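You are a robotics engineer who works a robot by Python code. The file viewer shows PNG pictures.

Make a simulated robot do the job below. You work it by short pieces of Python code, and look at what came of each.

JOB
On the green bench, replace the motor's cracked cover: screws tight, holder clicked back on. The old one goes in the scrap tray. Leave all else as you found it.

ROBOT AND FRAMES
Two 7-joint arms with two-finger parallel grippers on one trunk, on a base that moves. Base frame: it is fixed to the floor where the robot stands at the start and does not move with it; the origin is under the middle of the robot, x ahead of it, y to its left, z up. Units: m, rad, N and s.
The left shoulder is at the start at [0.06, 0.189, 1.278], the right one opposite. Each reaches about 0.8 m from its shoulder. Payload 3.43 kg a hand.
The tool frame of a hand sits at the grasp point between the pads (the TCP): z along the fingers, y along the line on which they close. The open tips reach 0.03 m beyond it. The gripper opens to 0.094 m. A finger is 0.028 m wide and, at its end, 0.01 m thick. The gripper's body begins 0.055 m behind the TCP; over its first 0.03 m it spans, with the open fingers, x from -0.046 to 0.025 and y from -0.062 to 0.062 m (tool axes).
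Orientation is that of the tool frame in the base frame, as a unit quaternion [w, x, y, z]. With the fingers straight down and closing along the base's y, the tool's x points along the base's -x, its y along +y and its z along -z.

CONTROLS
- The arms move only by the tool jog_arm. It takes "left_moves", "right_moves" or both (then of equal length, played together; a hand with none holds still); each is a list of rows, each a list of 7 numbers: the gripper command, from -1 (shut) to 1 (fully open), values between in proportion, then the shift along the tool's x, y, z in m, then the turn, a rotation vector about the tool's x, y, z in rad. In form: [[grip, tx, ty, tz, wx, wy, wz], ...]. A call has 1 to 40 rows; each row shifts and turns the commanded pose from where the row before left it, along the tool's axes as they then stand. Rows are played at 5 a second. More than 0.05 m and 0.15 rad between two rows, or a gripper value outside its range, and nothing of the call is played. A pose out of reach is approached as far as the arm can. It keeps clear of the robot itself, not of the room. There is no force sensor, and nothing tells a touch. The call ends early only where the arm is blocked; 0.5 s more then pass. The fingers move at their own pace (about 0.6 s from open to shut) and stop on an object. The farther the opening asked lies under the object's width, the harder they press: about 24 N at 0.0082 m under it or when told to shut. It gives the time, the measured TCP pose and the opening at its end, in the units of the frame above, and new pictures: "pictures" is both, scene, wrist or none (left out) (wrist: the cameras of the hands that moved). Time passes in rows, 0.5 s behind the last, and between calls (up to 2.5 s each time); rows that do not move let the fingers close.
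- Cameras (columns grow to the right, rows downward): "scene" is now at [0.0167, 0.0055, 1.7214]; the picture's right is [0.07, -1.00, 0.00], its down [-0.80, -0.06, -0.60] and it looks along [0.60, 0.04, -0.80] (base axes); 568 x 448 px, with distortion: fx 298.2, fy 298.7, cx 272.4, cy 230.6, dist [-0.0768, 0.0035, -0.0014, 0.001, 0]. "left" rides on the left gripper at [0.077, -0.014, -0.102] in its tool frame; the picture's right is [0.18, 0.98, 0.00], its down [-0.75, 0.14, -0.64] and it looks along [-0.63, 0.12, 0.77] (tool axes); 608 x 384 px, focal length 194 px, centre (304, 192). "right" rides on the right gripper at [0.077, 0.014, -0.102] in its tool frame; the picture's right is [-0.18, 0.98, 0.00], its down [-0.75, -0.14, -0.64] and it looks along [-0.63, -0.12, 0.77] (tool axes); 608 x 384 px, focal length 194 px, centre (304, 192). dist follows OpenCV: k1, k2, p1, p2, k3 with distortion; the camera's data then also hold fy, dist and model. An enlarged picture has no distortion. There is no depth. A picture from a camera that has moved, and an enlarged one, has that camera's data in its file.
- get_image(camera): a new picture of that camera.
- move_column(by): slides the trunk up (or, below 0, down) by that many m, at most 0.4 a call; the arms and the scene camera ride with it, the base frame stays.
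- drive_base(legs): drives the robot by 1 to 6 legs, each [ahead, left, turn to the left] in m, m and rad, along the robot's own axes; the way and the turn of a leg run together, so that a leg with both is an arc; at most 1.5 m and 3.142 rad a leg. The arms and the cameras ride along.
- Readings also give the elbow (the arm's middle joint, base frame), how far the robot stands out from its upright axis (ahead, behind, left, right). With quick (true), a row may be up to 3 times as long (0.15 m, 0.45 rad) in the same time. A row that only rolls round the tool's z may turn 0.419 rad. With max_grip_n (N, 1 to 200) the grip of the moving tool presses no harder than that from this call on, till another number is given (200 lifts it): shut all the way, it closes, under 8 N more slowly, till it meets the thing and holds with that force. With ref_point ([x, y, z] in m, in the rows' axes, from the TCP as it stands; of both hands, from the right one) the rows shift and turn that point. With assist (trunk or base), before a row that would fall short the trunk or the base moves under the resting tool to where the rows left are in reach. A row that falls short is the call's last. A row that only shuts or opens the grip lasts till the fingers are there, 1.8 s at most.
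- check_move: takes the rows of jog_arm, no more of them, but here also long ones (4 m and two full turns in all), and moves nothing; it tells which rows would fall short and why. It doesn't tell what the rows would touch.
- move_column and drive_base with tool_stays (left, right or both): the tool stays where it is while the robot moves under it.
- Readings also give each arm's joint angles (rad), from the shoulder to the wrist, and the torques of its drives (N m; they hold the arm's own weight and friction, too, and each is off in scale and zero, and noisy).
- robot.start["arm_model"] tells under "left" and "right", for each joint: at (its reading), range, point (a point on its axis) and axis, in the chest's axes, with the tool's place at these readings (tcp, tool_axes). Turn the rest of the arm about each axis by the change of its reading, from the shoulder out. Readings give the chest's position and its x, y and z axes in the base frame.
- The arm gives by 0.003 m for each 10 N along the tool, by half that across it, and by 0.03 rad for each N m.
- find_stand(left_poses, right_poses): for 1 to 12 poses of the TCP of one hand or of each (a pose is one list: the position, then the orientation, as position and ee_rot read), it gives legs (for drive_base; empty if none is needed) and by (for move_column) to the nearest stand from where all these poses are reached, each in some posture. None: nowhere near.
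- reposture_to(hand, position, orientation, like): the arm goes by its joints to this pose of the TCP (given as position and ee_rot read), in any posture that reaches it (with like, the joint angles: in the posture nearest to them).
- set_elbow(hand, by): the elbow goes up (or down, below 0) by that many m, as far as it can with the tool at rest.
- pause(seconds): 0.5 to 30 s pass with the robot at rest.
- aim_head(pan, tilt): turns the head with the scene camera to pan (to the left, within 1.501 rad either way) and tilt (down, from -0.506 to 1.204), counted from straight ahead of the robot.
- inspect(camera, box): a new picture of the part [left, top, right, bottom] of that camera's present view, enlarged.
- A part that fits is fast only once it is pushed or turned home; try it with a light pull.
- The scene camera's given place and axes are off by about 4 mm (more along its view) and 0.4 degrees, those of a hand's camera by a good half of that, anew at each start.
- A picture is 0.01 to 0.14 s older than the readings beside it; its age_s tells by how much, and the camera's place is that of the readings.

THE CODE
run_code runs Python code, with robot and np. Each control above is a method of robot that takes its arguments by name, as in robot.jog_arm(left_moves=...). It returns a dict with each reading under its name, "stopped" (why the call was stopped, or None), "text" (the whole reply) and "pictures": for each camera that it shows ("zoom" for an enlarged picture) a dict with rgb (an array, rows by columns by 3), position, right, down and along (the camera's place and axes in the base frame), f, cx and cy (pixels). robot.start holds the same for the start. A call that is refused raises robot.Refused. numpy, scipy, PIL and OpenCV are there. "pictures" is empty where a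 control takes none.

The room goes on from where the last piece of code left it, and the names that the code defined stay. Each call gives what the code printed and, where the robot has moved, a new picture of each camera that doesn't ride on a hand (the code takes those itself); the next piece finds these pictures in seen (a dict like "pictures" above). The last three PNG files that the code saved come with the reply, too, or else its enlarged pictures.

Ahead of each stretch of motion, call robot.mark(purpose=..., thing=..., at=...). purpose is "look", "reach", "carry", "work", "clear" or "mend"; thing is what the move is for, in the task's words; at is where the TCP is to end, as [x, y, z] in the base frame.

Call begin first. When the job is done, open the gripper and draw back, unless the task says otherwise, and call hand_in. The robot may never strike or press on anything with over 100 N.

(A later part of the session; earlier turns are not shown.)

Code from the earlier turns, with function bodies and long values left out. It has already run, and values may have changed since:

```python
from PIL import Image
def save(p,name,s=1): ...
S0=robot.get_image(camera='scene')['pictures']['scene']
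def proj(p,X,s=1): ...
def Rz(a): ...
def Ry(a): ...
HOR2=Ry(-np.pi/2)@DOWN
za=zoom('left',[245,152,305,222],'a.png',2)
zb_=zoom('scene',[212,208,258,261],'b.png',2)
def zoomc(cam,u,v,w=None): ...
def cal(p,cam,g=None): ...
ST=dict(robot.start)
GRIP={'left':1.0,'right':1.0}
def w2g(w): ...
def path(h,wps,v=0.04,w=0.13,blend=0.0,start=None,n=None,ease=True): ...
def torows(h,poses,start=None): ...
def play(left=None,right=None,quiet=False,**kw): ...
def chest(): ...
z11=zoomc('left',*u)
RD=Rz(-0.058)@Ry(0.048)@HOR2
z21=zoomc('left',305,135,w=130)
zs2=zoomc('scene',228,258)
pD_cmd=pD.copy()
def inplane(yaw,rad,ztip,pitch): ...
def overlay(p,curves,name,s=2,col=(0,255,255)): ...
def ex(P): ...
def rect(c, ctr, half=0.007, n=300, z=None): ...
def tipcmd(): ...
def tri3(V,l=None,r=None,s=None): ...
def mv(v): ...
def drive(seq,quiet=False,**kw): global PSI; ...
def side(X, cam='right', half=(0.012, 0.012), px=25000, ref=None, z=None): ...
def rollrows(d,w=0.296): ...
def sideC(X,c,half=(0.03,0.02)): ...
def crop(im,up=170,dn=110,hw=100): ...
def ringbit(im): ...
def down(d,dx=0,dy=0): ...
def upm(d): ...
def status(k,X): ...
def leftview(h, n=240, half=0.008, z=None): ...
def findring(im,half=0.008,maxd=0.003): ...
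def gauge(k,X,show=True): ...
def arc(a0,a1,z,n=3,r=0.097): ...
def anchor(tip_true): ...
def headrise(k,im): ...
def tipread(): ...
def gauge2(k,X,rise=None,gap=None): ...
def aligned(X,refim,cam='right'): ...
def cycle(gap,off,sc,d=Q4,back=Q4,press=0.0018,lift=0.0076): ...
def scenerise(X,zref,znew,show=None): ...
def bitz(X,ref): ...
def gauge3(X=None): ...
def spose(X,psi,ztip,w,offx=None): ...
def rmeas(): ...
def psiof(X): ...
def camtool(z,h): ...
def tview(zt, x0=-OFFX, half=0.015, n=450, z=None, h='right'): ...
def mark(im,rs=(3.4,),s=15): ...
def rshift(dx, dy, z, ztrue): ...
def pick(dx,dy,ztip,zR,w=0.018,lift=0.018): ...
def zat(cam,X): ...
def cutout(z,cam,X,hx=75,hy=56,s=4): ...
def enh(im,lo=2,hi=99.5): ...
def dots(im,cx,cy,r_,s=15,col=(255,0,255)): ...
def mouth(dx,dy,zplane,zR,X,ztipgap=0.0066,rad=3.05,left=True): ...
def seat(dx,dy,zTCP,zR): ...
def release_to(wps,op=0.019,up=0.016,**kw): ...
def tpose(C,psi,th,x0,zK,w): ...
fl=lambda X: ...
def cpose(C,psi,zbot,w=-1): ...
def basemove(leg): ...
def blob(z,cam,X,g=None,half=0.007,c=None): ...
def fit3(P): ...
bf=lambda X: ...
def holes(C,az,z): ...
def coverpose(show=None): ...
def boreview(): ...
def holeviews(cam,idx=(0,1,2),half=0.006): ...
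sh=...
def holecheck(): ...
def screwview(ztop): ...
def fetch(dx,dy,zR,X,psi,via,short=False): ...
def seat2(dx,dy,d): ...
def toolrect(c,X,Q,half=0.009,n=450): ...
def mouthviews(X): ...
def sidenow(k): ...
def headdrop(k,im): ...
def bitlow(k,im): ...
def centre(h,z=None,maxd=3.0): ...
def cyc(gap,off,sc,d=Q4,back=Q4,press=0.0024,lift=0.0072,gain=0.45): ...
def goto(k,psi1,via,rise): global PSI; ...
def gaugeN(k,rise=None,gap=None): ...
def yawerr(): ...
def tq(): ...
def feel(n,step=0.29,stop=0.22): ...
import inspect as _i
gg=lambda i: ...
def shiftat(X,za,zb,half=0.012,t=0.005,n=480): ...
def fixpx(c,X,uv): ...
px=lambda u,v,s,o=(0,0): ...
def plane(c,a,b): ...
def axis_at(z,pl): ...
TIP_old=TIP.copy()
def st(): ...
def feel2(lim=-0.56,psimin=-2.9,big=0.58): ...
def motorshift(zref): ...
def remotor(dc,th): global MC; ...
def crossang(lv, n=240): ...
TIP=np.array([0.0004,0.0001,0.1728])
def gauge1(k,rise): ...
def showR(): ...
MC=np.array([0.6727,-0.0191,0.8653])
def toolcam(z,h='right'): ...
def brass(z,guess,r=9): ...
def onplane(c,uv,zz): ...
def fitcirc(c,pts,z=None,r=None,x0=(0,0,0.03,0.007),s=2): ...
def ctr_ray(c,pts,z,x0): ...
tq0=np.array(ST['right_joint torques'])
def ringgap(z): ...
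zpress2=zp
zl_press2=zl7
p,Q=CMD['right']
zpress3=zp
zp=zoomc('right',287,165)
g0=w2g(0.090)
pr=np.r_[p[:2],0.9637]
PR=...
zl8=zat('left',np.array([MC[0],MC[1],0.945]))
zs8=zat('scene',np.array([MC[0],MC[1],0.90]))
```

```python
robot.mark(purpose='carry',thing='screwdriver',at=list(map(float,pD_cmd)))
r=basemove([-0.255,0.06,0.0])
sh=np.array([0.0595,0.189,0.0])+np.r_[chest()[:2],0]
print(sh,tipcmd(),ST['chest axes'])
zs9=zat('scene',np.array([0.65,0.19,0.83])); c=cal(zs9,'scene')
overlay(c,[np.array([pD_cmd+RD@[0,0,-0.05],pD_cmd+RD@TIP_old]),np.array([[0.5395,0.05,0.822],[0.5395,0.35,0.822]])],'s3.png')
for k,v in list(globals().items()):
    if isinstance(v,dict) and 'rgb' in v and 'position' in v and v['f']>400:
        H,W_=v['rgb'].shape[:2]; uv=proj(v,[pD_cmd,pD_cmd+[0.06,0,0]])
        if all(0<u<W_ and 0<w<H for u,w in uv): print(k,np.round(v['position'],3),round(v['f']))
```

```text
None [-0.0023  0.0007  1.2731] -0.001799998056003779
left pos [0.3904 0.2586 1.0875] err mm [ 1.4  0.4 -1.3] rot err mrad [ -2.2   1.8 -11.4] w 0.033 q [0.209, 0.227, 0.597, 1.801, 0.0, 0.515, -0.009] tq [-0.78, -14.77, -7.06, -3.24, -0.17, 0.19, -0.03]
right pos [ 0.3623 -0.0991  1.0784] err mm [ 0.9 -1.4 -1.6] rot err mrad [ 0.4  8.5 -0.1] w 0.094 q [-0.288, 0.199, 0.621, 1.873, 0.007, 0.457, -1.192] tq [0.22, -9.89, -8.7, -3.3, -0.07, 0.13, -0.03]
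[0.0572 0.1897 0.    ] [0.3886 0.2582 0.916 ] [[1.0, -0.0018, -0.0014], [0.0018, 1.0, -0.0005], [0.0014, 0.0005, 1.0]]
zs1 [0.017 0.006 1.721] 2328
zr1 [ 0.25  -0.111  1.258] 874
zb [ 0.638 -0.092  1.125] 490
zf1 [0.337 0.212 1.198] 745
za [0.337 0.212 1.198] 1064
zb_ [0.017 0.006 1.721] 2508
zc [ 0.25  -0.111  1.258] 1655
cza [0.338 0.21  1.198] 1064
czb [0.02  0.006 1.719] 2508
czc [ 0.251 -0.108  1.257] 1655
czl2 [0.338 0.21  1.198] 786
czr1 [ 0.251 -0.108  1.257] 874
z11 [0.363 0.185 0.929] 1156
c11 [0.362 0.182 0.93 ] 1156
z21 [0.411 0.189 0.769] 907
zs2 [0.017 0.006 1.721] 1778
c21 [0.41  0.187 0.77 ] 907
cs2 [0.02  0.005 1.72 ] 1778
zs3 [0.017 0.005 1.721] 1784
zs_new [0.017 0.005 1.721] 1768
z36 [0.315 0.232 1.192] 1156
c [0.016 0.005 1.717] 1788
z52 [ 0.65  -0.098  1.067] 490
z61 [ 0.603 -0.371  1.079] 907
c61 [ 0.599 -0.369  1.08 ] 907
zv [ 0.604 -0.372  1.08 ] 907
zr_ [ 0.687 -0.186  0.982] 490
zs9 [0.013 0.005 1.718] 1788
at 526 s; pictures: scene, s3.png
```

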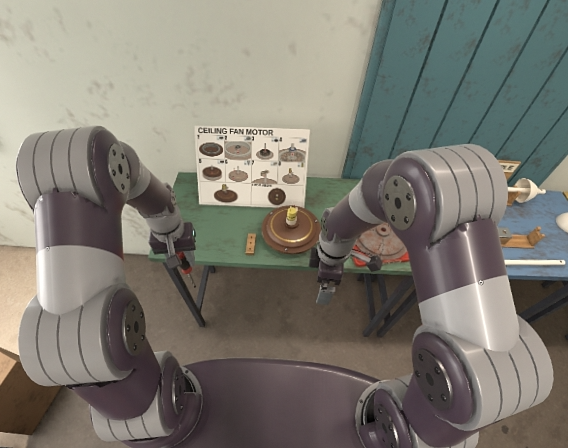

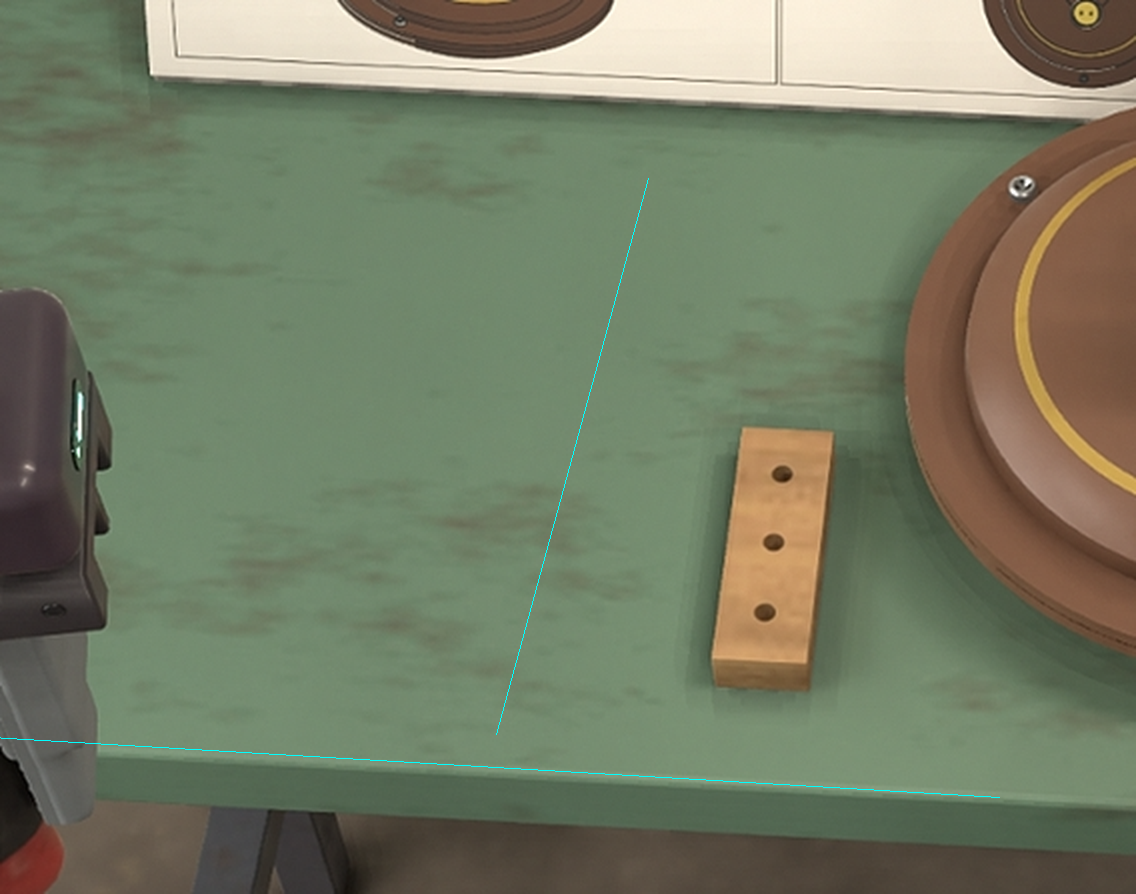

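```python
save(za,'cmp.png',2); save(z11,'tip.png',2); save(z21,'r3.png',2)
pD2=pD_cmd+[-0.003,0,0.0]; RD2=Rz(-0.058)@Ry(0.055)@HOR2
W=[inplane(0.15,0.46,0.905,np.radians(66)),inplane(0.08,0.585,0.897,np.radians(42)),inplane(0.01,0.675,0.885,np.radians(18)),(pD2+[-0.002,0,0.035],Rz(-0.058)@Ry(0.08)@HOR2,None),(pD2+[0,0,0.014],RD2,None)]
PL=path('left',W,v=0.034,w=0.115,blend=0.7)
print(robot.check_move(left_moves=torows('left',PL+[(pD2,RD2,-1.)]))['text'],len(PL))
for P_,Q_,G_ in PL: print(P_.round(3),'tip',(P_+Q_@TIP).round(3),'cam',(P_+Q_@[0.077,-0.014,-0.102]).round(3),'body',(P_+Q_@[0.025,0,-0.055]).round(3))
```

```text
every row is in reach 15
[0.396 0.257 1.085] tip [0.405 0.259 0.913] cam [0.318 0.227 1.183] body [0.369 0.251 1.139]
[0.411 0.254 1.078] tip [0.439 0.259 0.908] cam [0.322 0.223 1.166] body [0.377 0.248 1.128]
[0.425 0.251 1.072] tip [0.472 0.259 0.905] cam [0.327 0.22  1.148] body [0.386 0.245 1.117]
[0.44  0.248 1.064] tip [0.505 0.258 0.904] cam [0.333 0.218 1.129] body [0.396 0.242 1.105]
[0.457 0.243 1.053] tip [0.54  0.254 0.901] cam [0.344 0.214 1.105] body [0.409 0.237 1.089]
[0.476 0.238 1.039] tip [0.575 0.249 0.898] cam [0.357 0.21  1.078] body [0.424 0.232 1.07 ]
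[0.495 0.232 1.026] tip [0.609 0.243 0.897] cam [0.371 0.206 1.05 ] body [0.44  0.226 1.05 ]
[0.513 0.225 1.011] tip [0.641 0.236 0.896] cam [0.387 0.201 1.021] body [0.455 0.221 1.029]
[0.528 0.217 0.992] tip [0.669 0.226 0.892] cam [0.401 0.196 0.988] body [0.469 0.214 1.003]
[0.543 0.209 0.972] tip [0.694 0.215 0.889] cam [0.417 0.19  0.954] body [0.483 0.206 0.977]
[0.558 0.2   0.952] tip [0.717 0.204 0.886] cam [0.435 0.184 0.92 ] body [0.497 0.199 0.95 ]
[0.57  0.195 0.929] tip [0.736 0.195 0.881] cam [0.451 0.181 0.883] body [0.51  0.195 0.92 ]
[0.577 0.193 0.9  ] tip [0.748 0.187 0.87 ] cam [0.463 0.182 0.841] body [0.519 0.194 0.885]
[0.584 0.191 0.87 ] tip [0.756 0.181 0.856] cam [0.476 0.183 0.8  ] body [0.527 0.194 0.849]
[0.586 0.191 0.854] tip [0.758 0.181 0.844] cam [0.479 0.183 0.783] body [0.529 0.194 0.832]
at 526 s; pictures: scene, cmp.png, tip.png, r3.png
```

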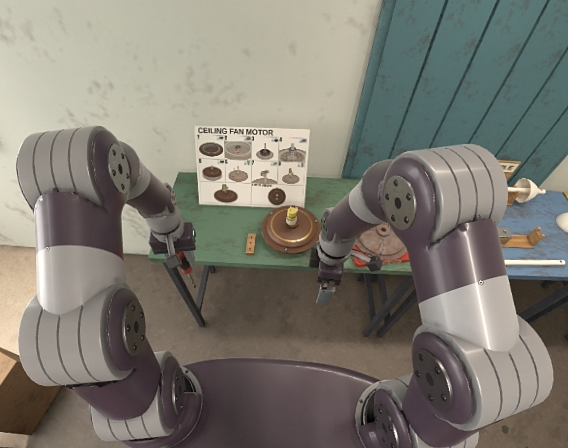

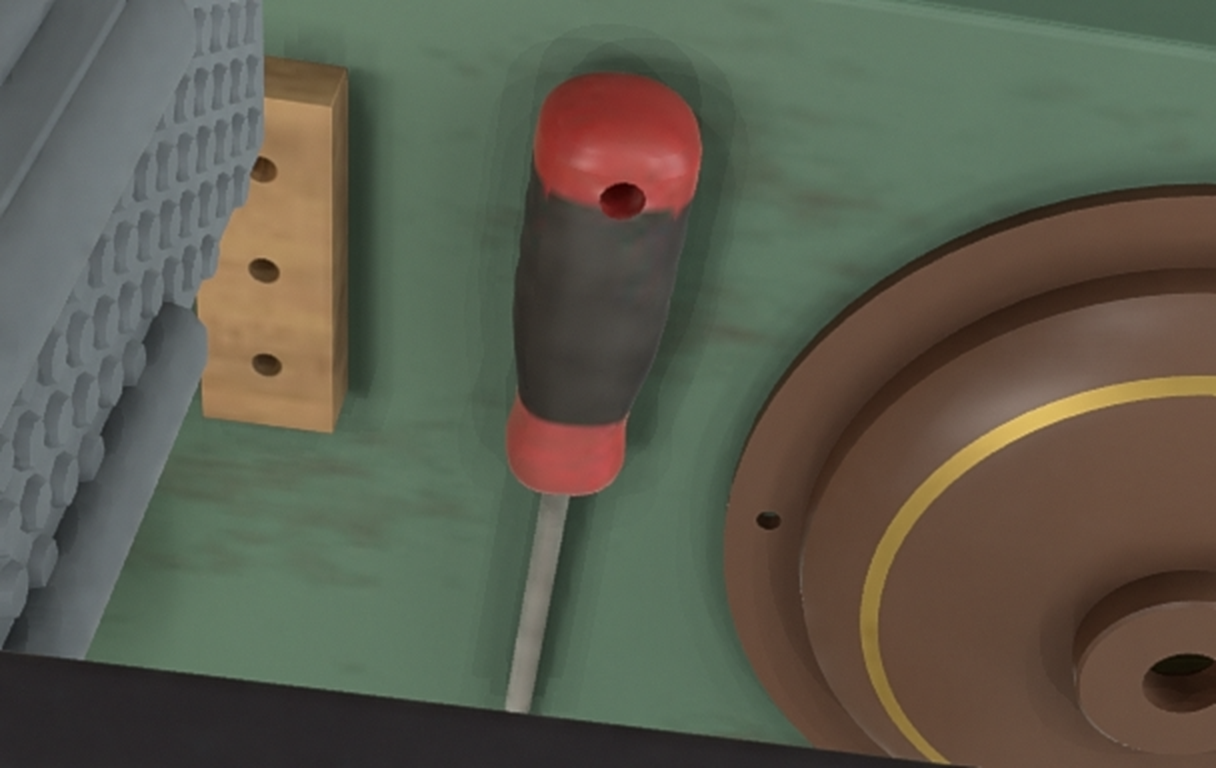

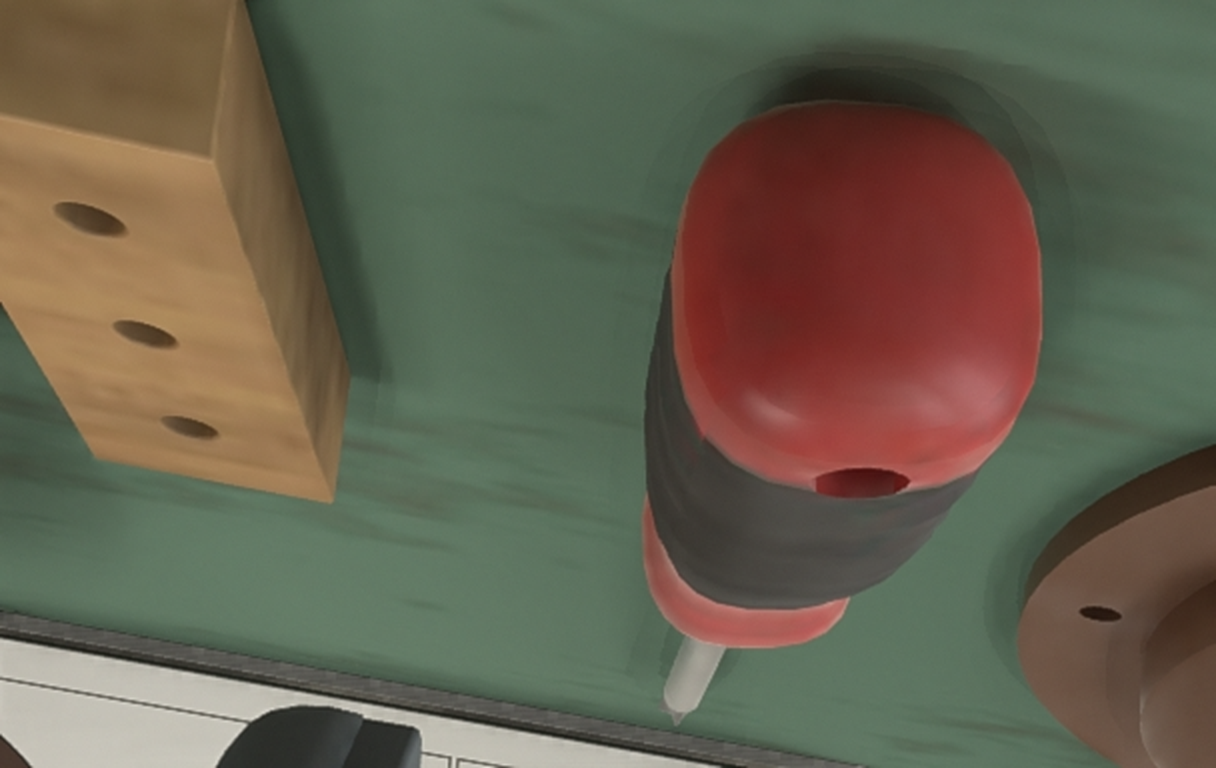

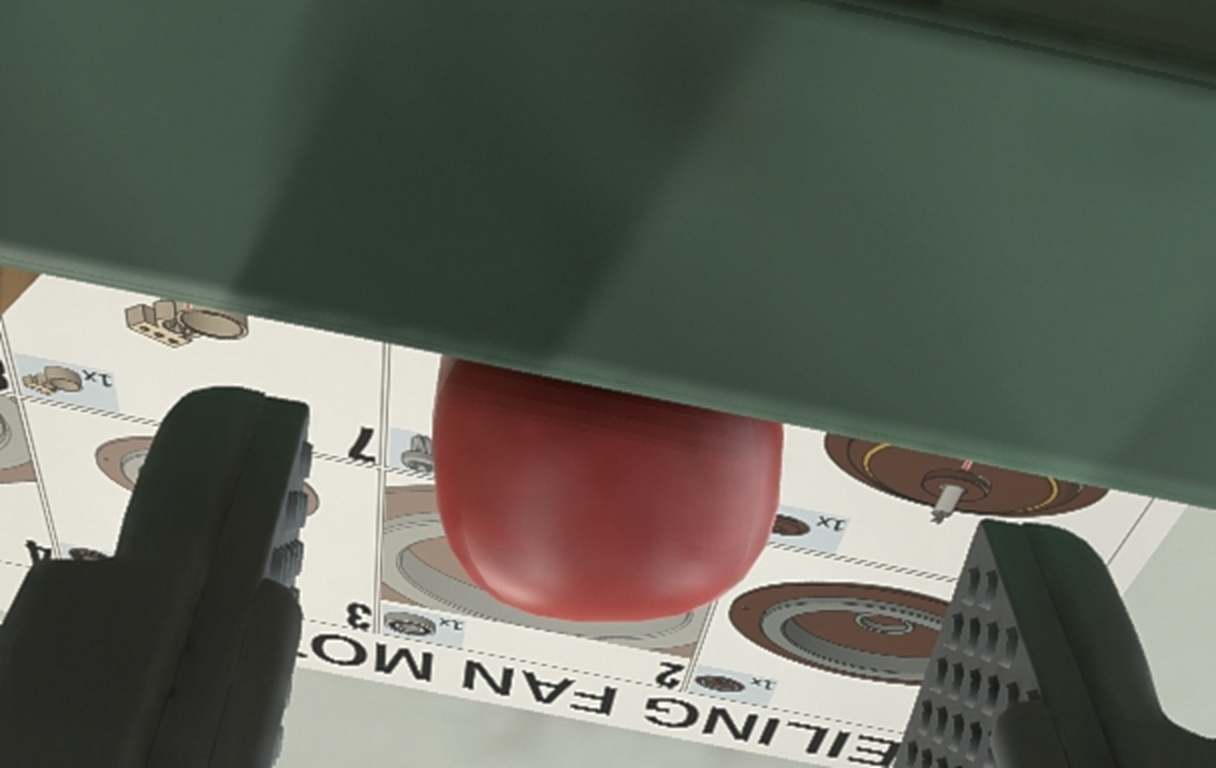

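```python
play(left=PL)
zs9=zat('scene',np.array([0.65,0.19,0.83])); c=cal(zs9,'scene'); save(zs9,'s3.png',2)
zl9=zoomc('left',304,150,w=200); c=cal(zl9,'left')
overlay(c,[np.array([[0.5395,y_,0.822] for y_ in np.linspace(0.12,0.26,8)])],'tip.png')
zr9=zat('right',np.array([0.61,0.19,0.84])); save(zr9,'r3.png',2)
```

```text
left pos [0.5844 0.1879 0.8535] err mm [-1.1 -3.2 -0.3] rot err mrad [ 1.   3.  -9.9] w 0.033 q [0.049, 1.578, 1.009, 0.269, -0.124, -1.229, 0.035] tq [-0.55, -19.78, -4.62, -4.11, -0.02, -0.83, -0.08]
t 529.4 chest [-0.0019, -0.0016, 1.2697]
at 529 s; pictures: scene, s3.png, tip.png, r3.png
```

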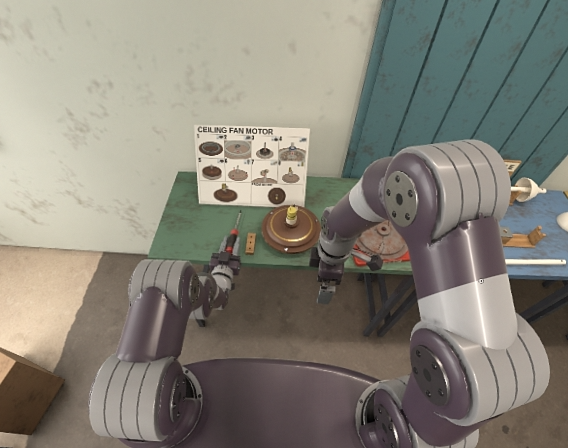

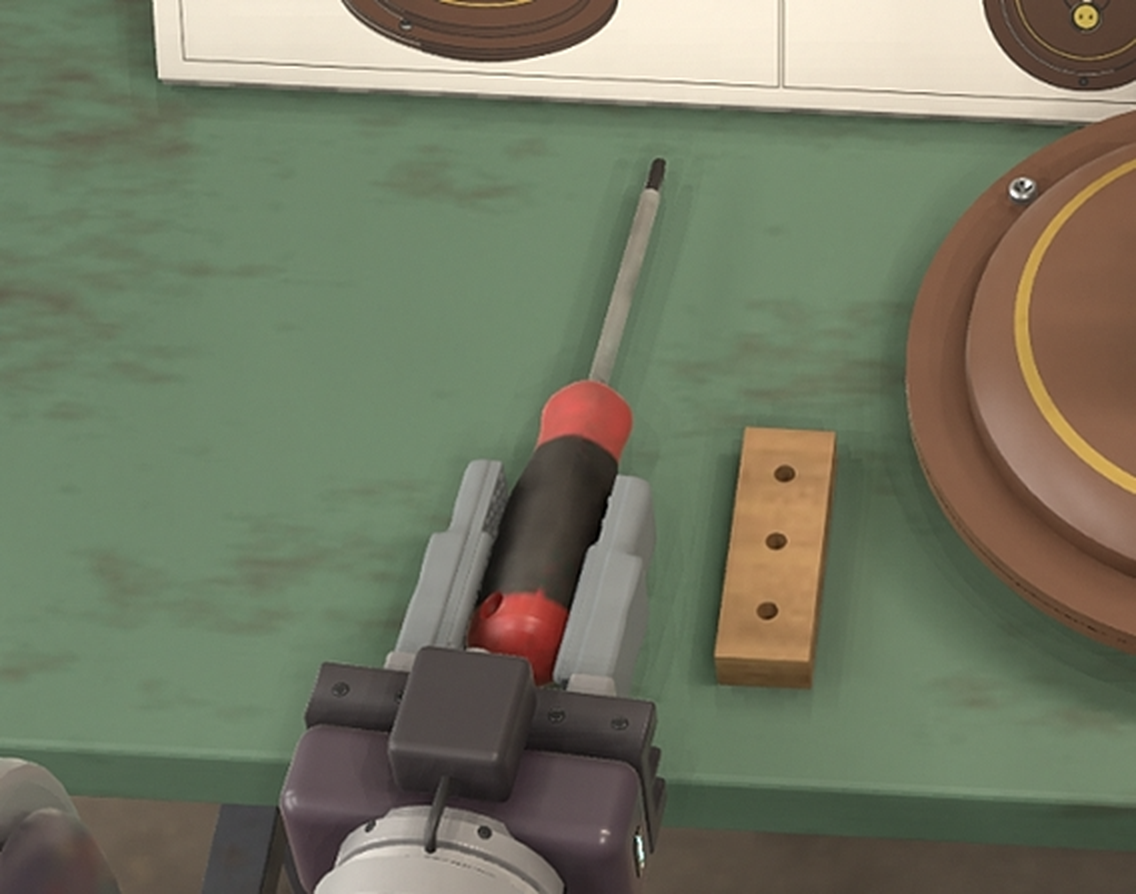

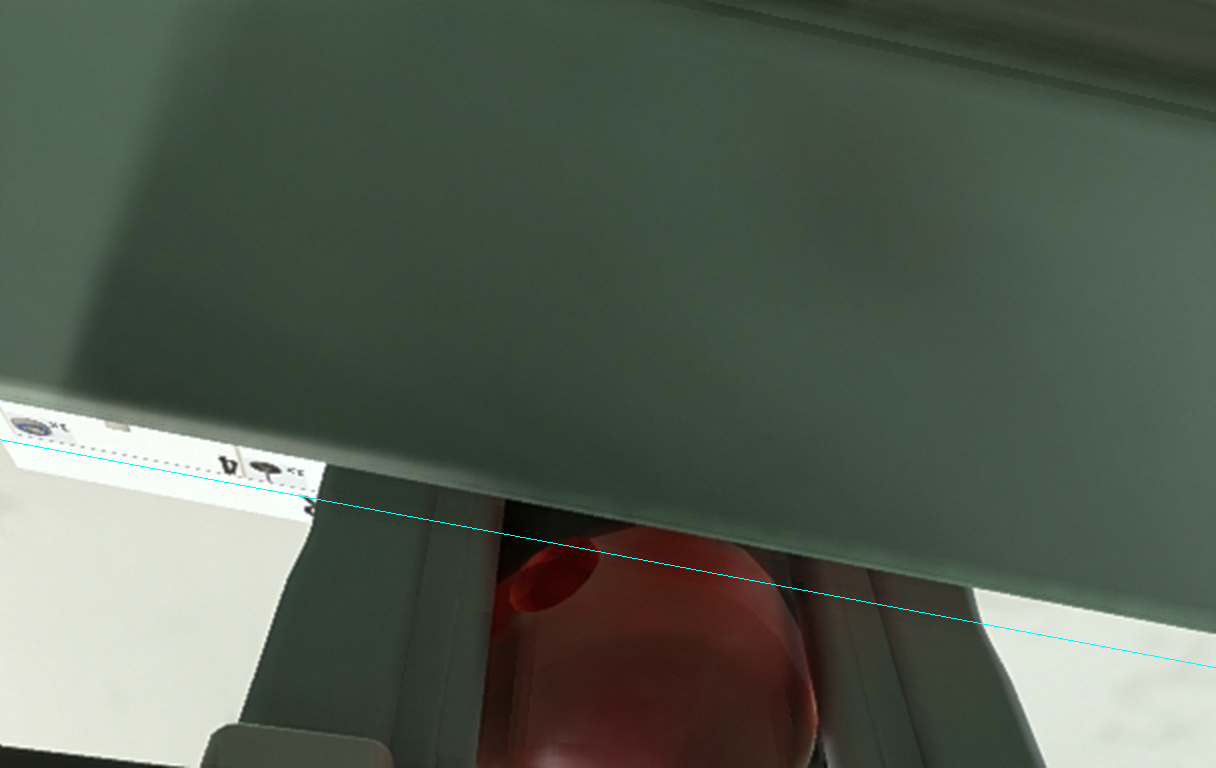

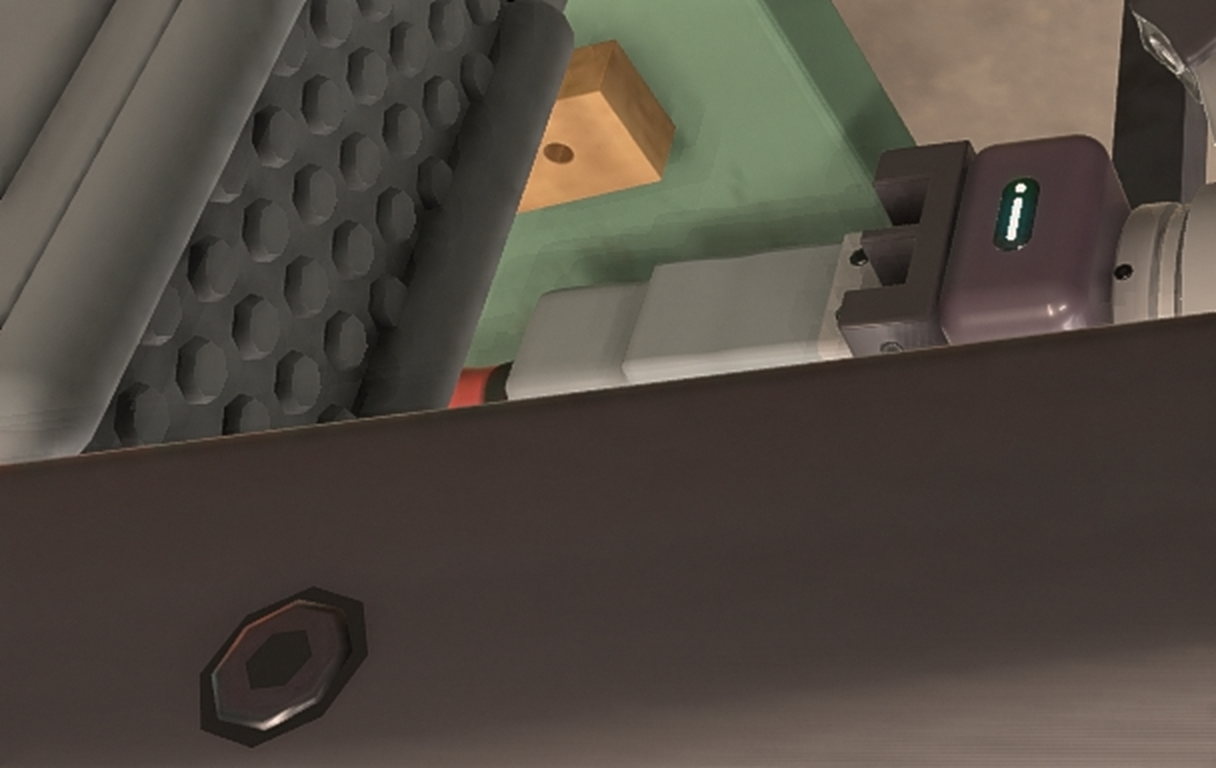

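```python
pD3=np.array([0.5860,0.1925,0.8428]); RD3=Rz(-0.05)@Ry(0.085)@HOR2@Rz(0.10)
g0=w2g(0.050)
PL=path('left',[(pD3,RD3,None)],n=3)+[(pD3,RD3,-1.0),(pD3,RD3,g0)]
play(left=PL)
zs9=zat('scene',np.array([0.65,0.19,0.83])); save(zs9,'s3.png',2)
zl9=zoomc('left',304,190,w=200); save(zl9,'tip.png',2)
```

```text
left pos [0.5855 0.1892 0.8411] err mm [-0.5 -3.3 -1.7] rot err mrad [  0.7  -2.5 -12.5] w 0.0497 q [0.049, 1.625, 0.963, 0.257, -0.119, -1.196, -0.066] tq [-0.43, -19.12, -4.27, -3.6, -0.01, -0.73, -0.14]
t 530.8 chest [-0.0019, -0.0015, 1.2697]
at 531 s; pictures: scene, s3.png, tip.png
```

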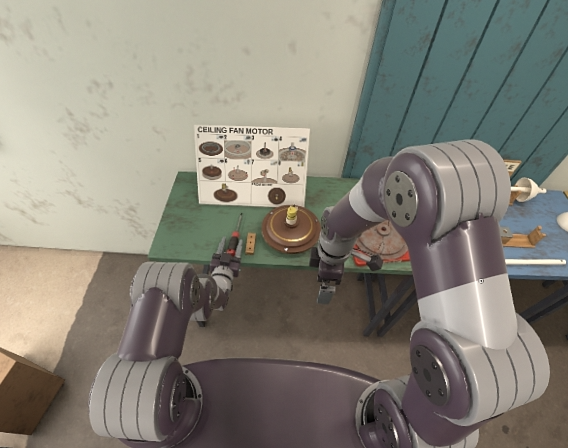

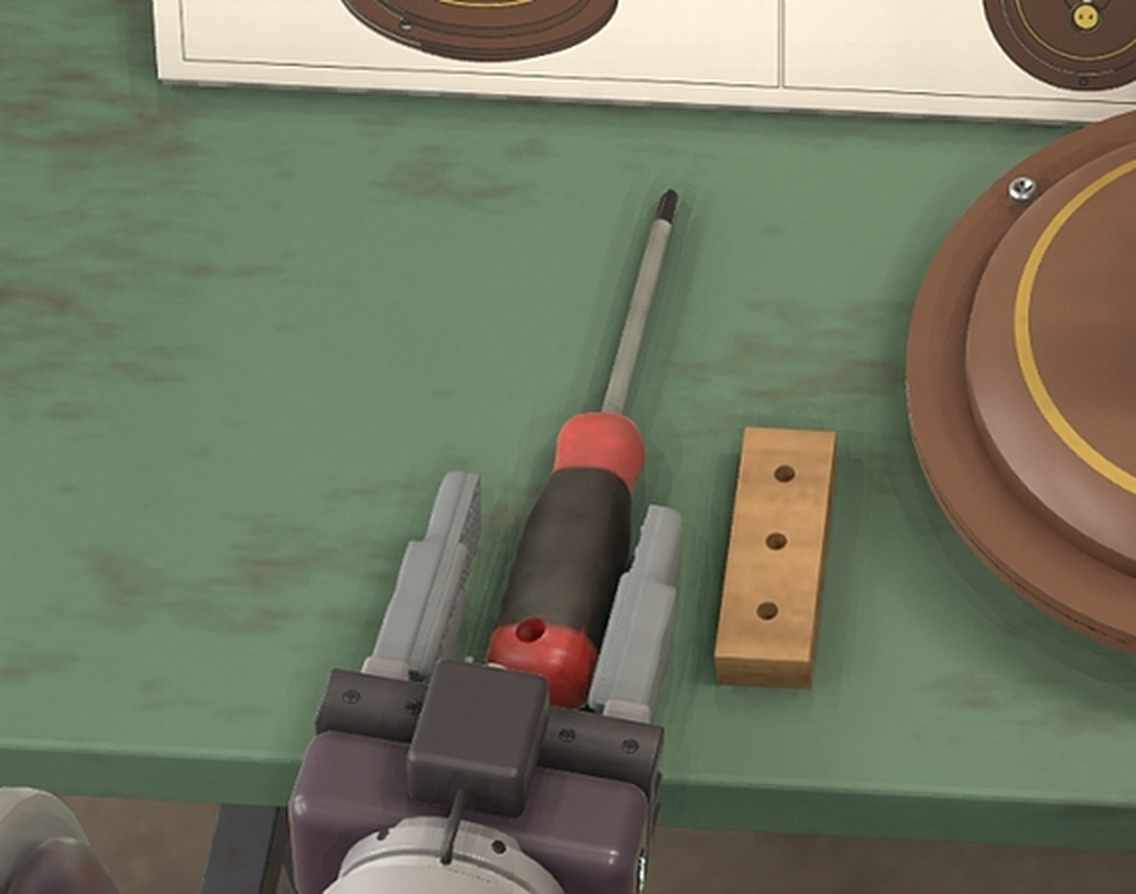

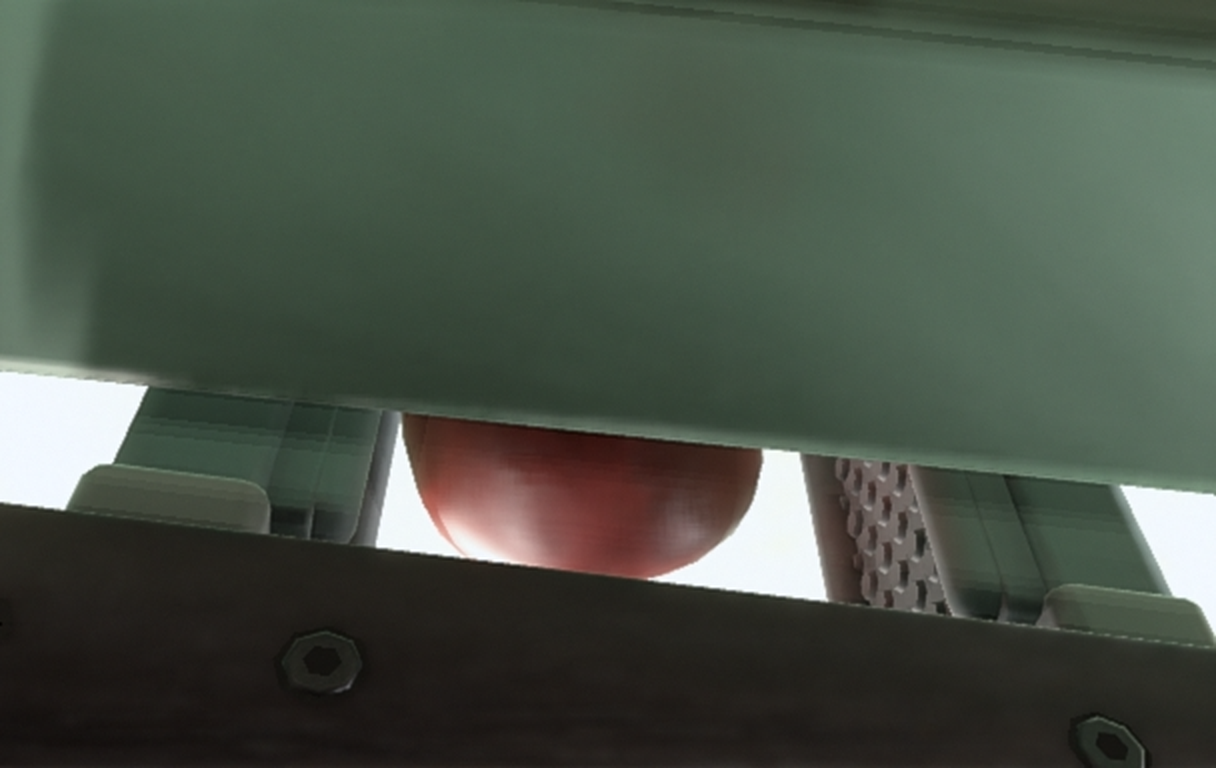

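```python
pe=np.array([0.43,0.20,0.95]); robot.mark(purpose='clear',thing='screwdriver',at=list(map(float,pe)))
Re=Rz(0.0)@Ry(0.35)@HOR2
PL=[(pD3+[-0.004,-0.002,0.002],RD3,g0)]+path('left',[(pD3+[-0.05,0.0,0.014],RD3,g0),(pD3+[-0.095,0.002,0.04],Rz(-0.04)@Ry(0.14)@HOR2,w2g(0.058)),(pe,Re,1.0)],v=0.028,w=0.1,blend=0.7,start=(pD3+[-0.004,-0.002,0.002],RD3))
txt=robot.check_move(left_moves=torows('left',PL))['text']; print(txt)
if 'every row' in txt: play(left=PL)
zs9=zat('scene',np.array([0.65,0.19,0.83]))
A=rect(cal(zb_ if isinstance(zb_,dict) else zs2,'scene'),[0.65,0.17,0.835],half=0.13,n=600); B=rect(cal(zs9,'scene'),[0.65,0.17,0.835],half=0.13,n=600)
Image.fromarray(np.hstack([A,B])).save('cmp.png')
Sf=robot.get_image(camera='scene')['pictures']['scene']
Image.fromarray(np.vstack([np.array(Image.fromarray(x['rgb'][110:300,130:450]).resize((1280,760),Image.LANCZOS)) for x in (S0,Sf)])).save('s3.png')
```

```text
every row is in reach
left pos [0.4307 0.1988 0.9485] err mm [ 0.7 -1.2 -1.5] rot err mrad [ -2.   -1.8 -11.1] w 0.0939 q [0.077, 0.658, 1.473, 1.258, -0.084, -1.471, -0.019] tq [-0.28, -13.79, -3.57, -1.11, -0.22, -0.65, -0.11]
t 533.1 chest [-0.0018, -0.0015, 1.2769]
at 533 s; pictures: scene, cmp.png, s3.png
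```

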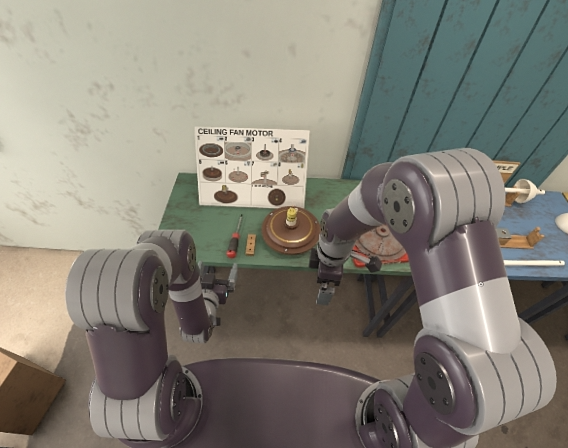

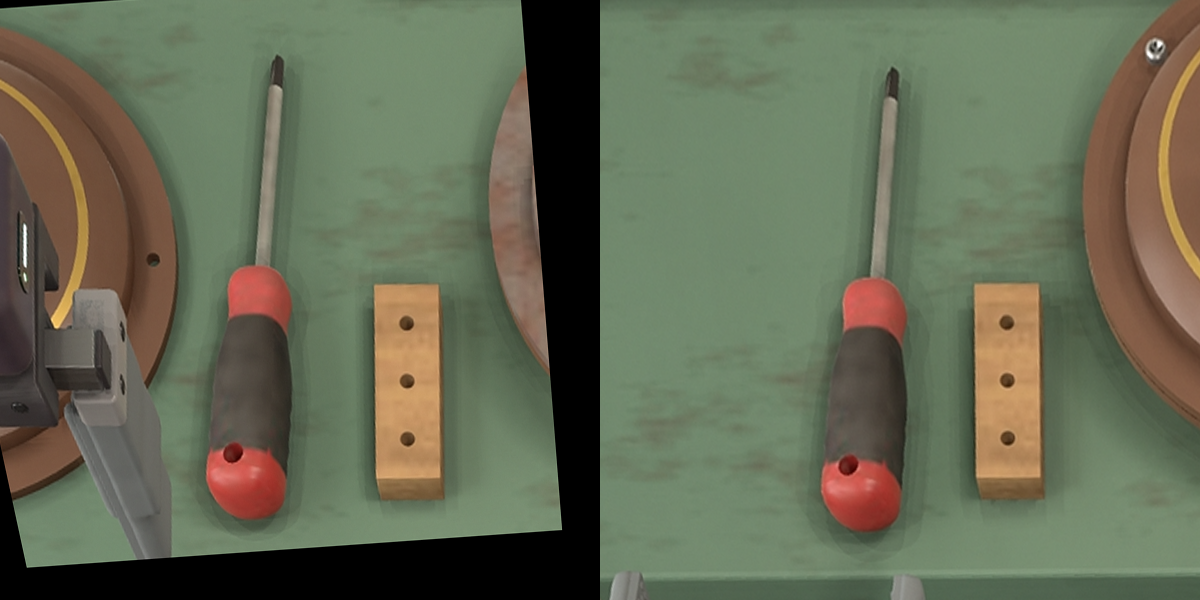

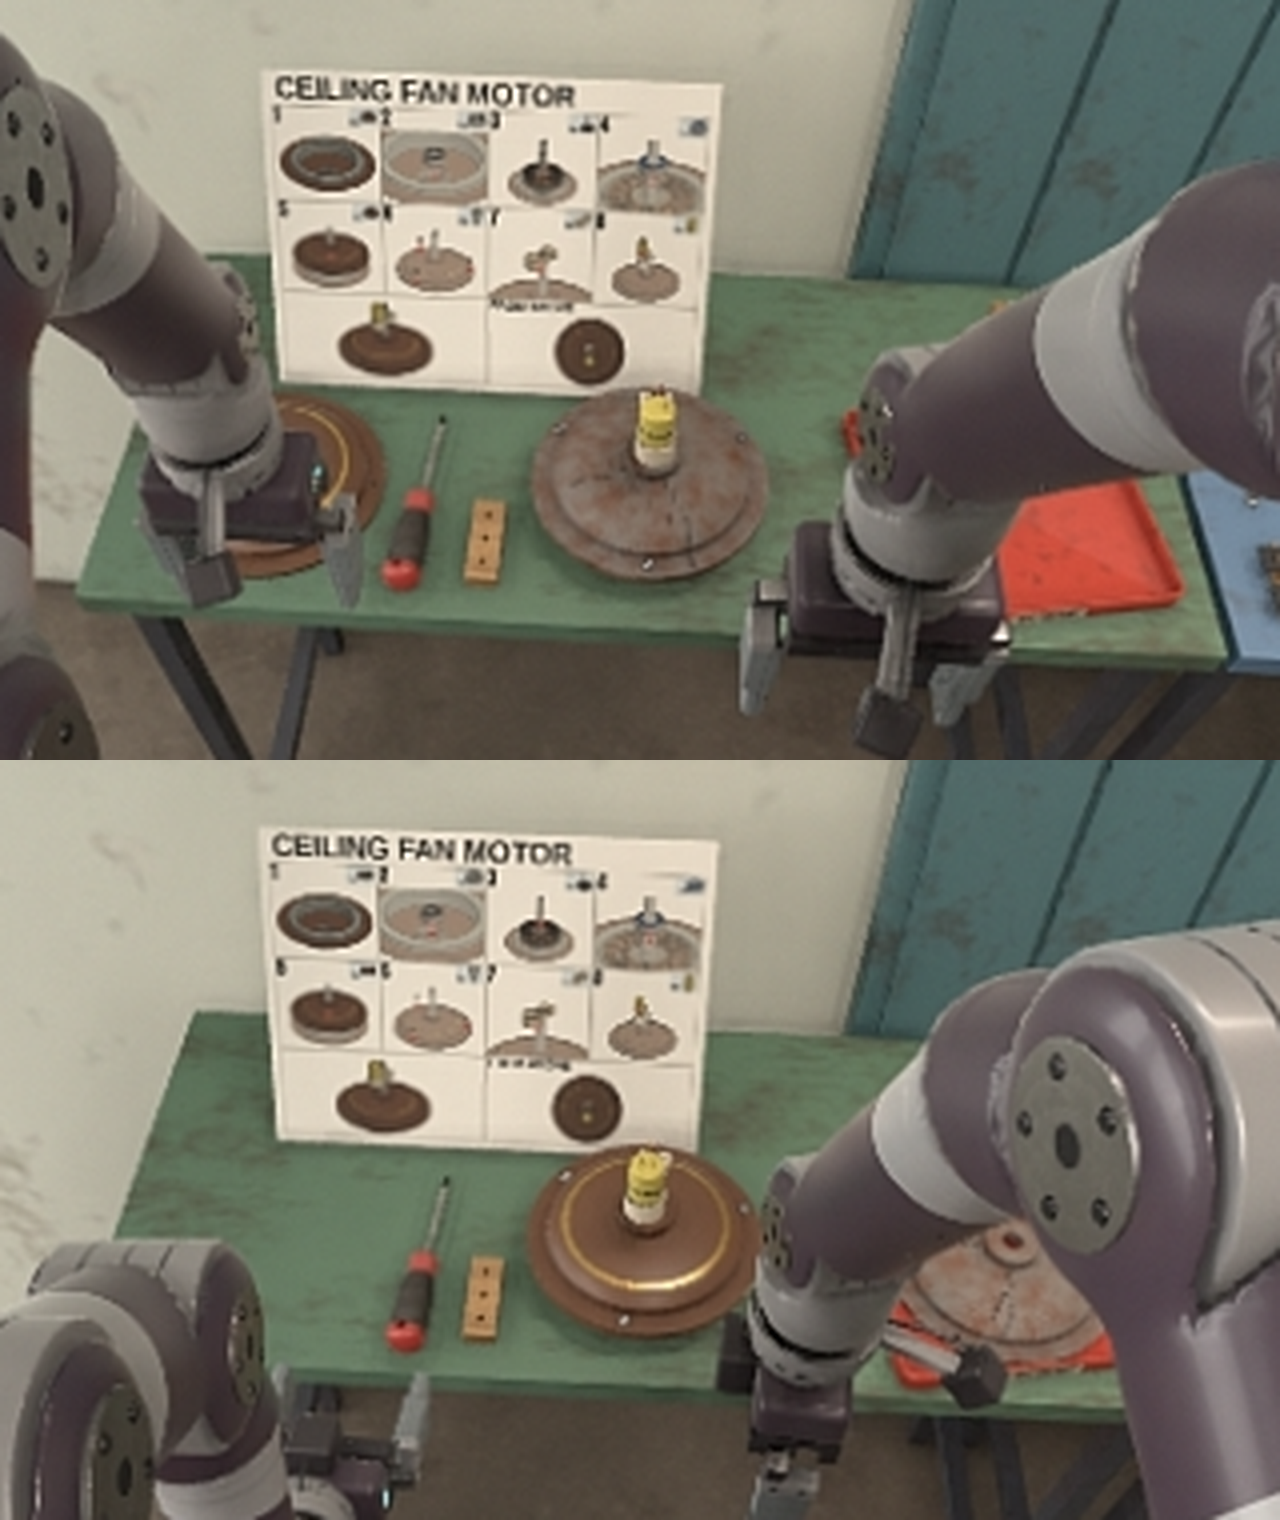

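```python
save(zat('scene',np.array([MC[0],MC[1],0.89])),'s3.png',2)
f=robot.get_image(camera='left')['pictures']['left']; uv=proj(cal(f,'left'),[[MC[0],MC[1],0.9]])[0]; print(uv)
if 0<uv[0]<608 and 0<uv[1]<384: 
    z=zoomc('left',uv[0],uv[1],w=200); Image.fromarray(z['rgb'][::-1,::-1]).resize((1216,768),Image.LANCZOS).save('tip.png')
save(zat('scene',np.array([0.685,-0.349,0.84])),'r3.png',1.5)
print(ST['left_width'],ST['right_width'])
```

```text
[171.4821  90.6175]
0.0939 0.094
at 533 s; pictures: s3.png, tip.png, r3.png
```

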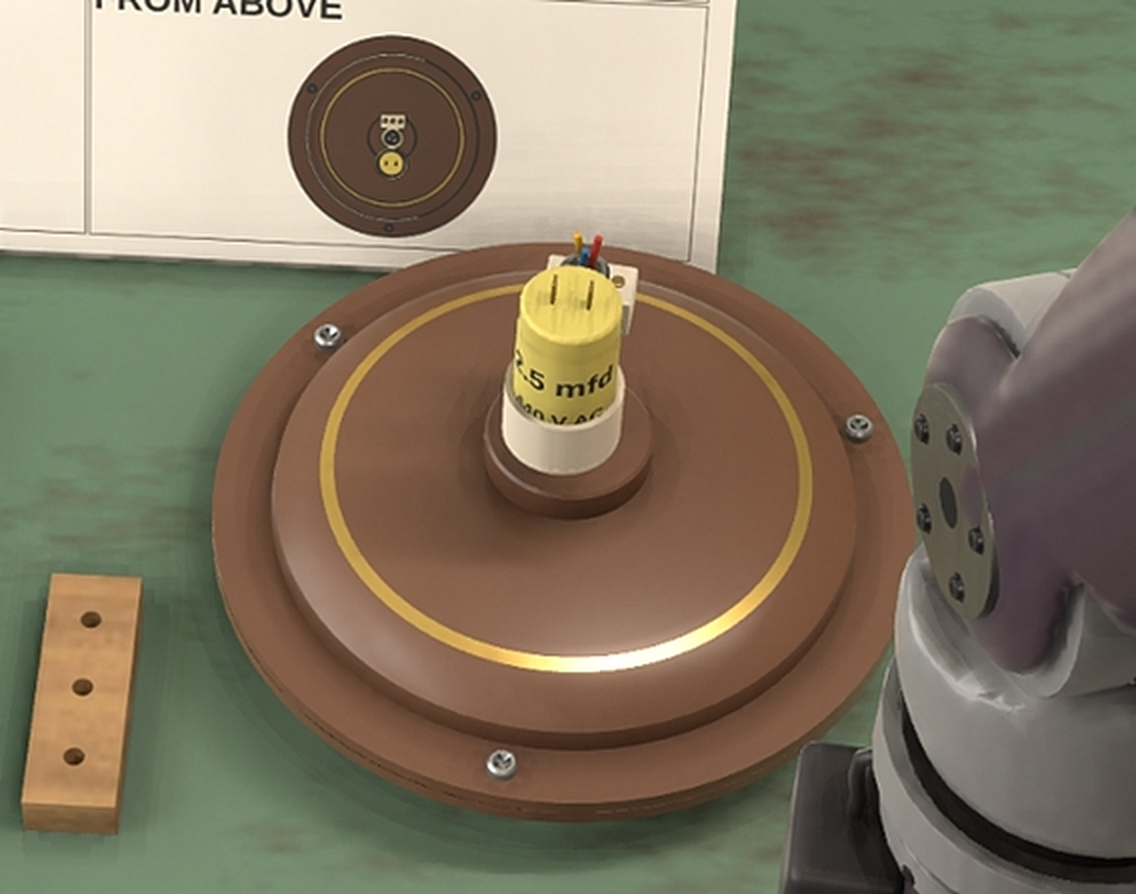

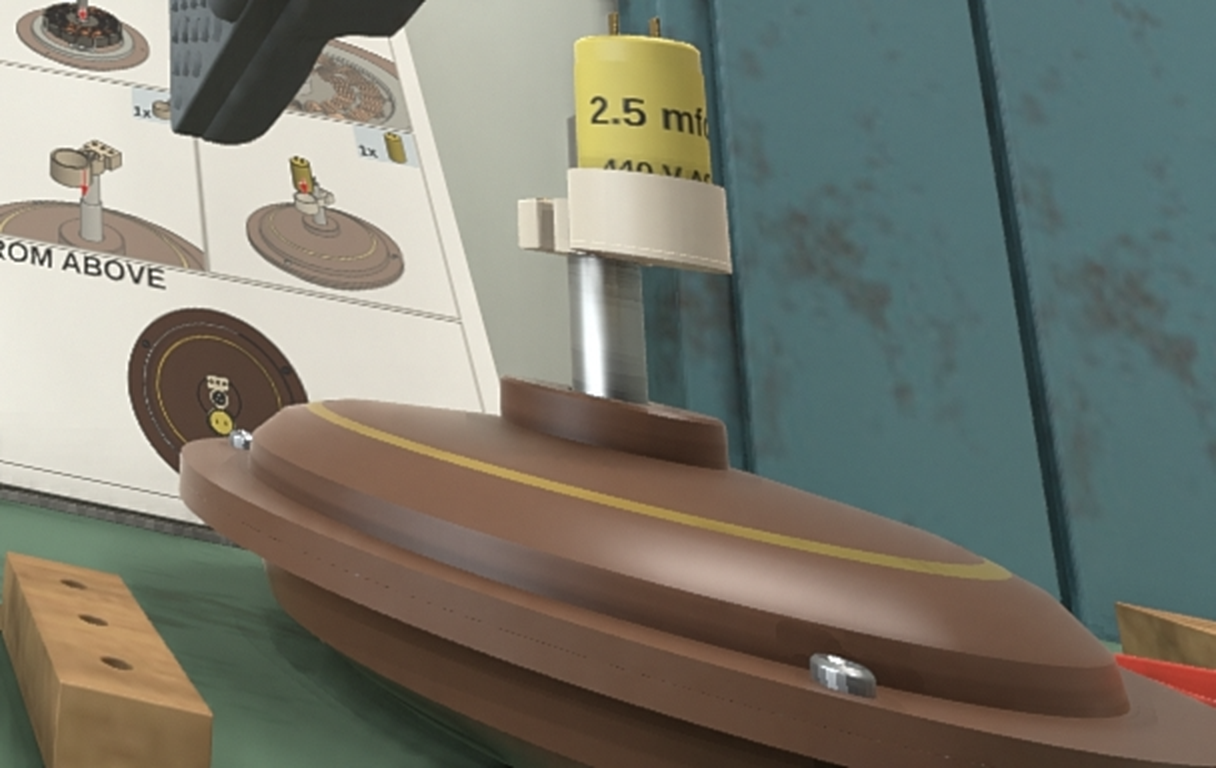

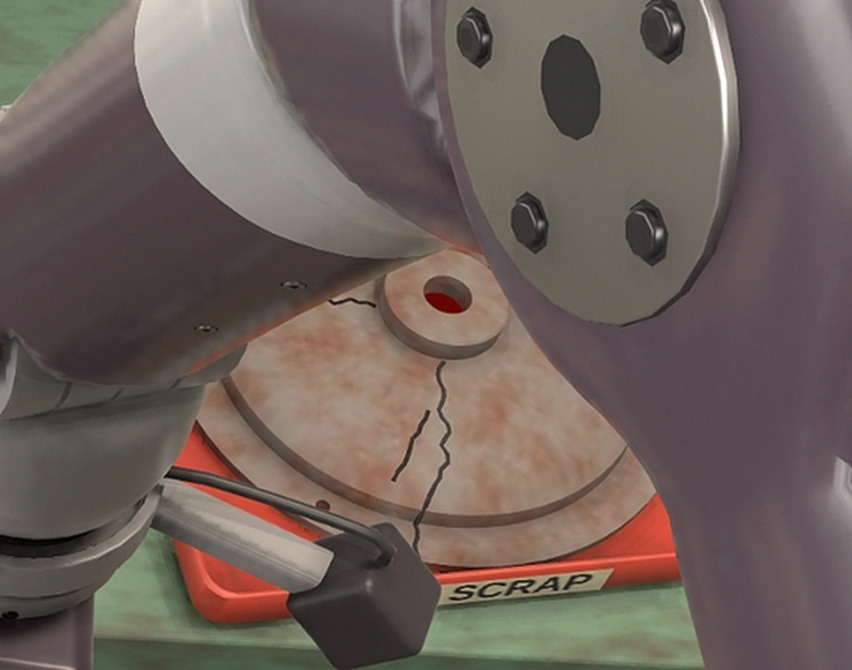

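Request:
hand_in()

```text
Handed in.
```

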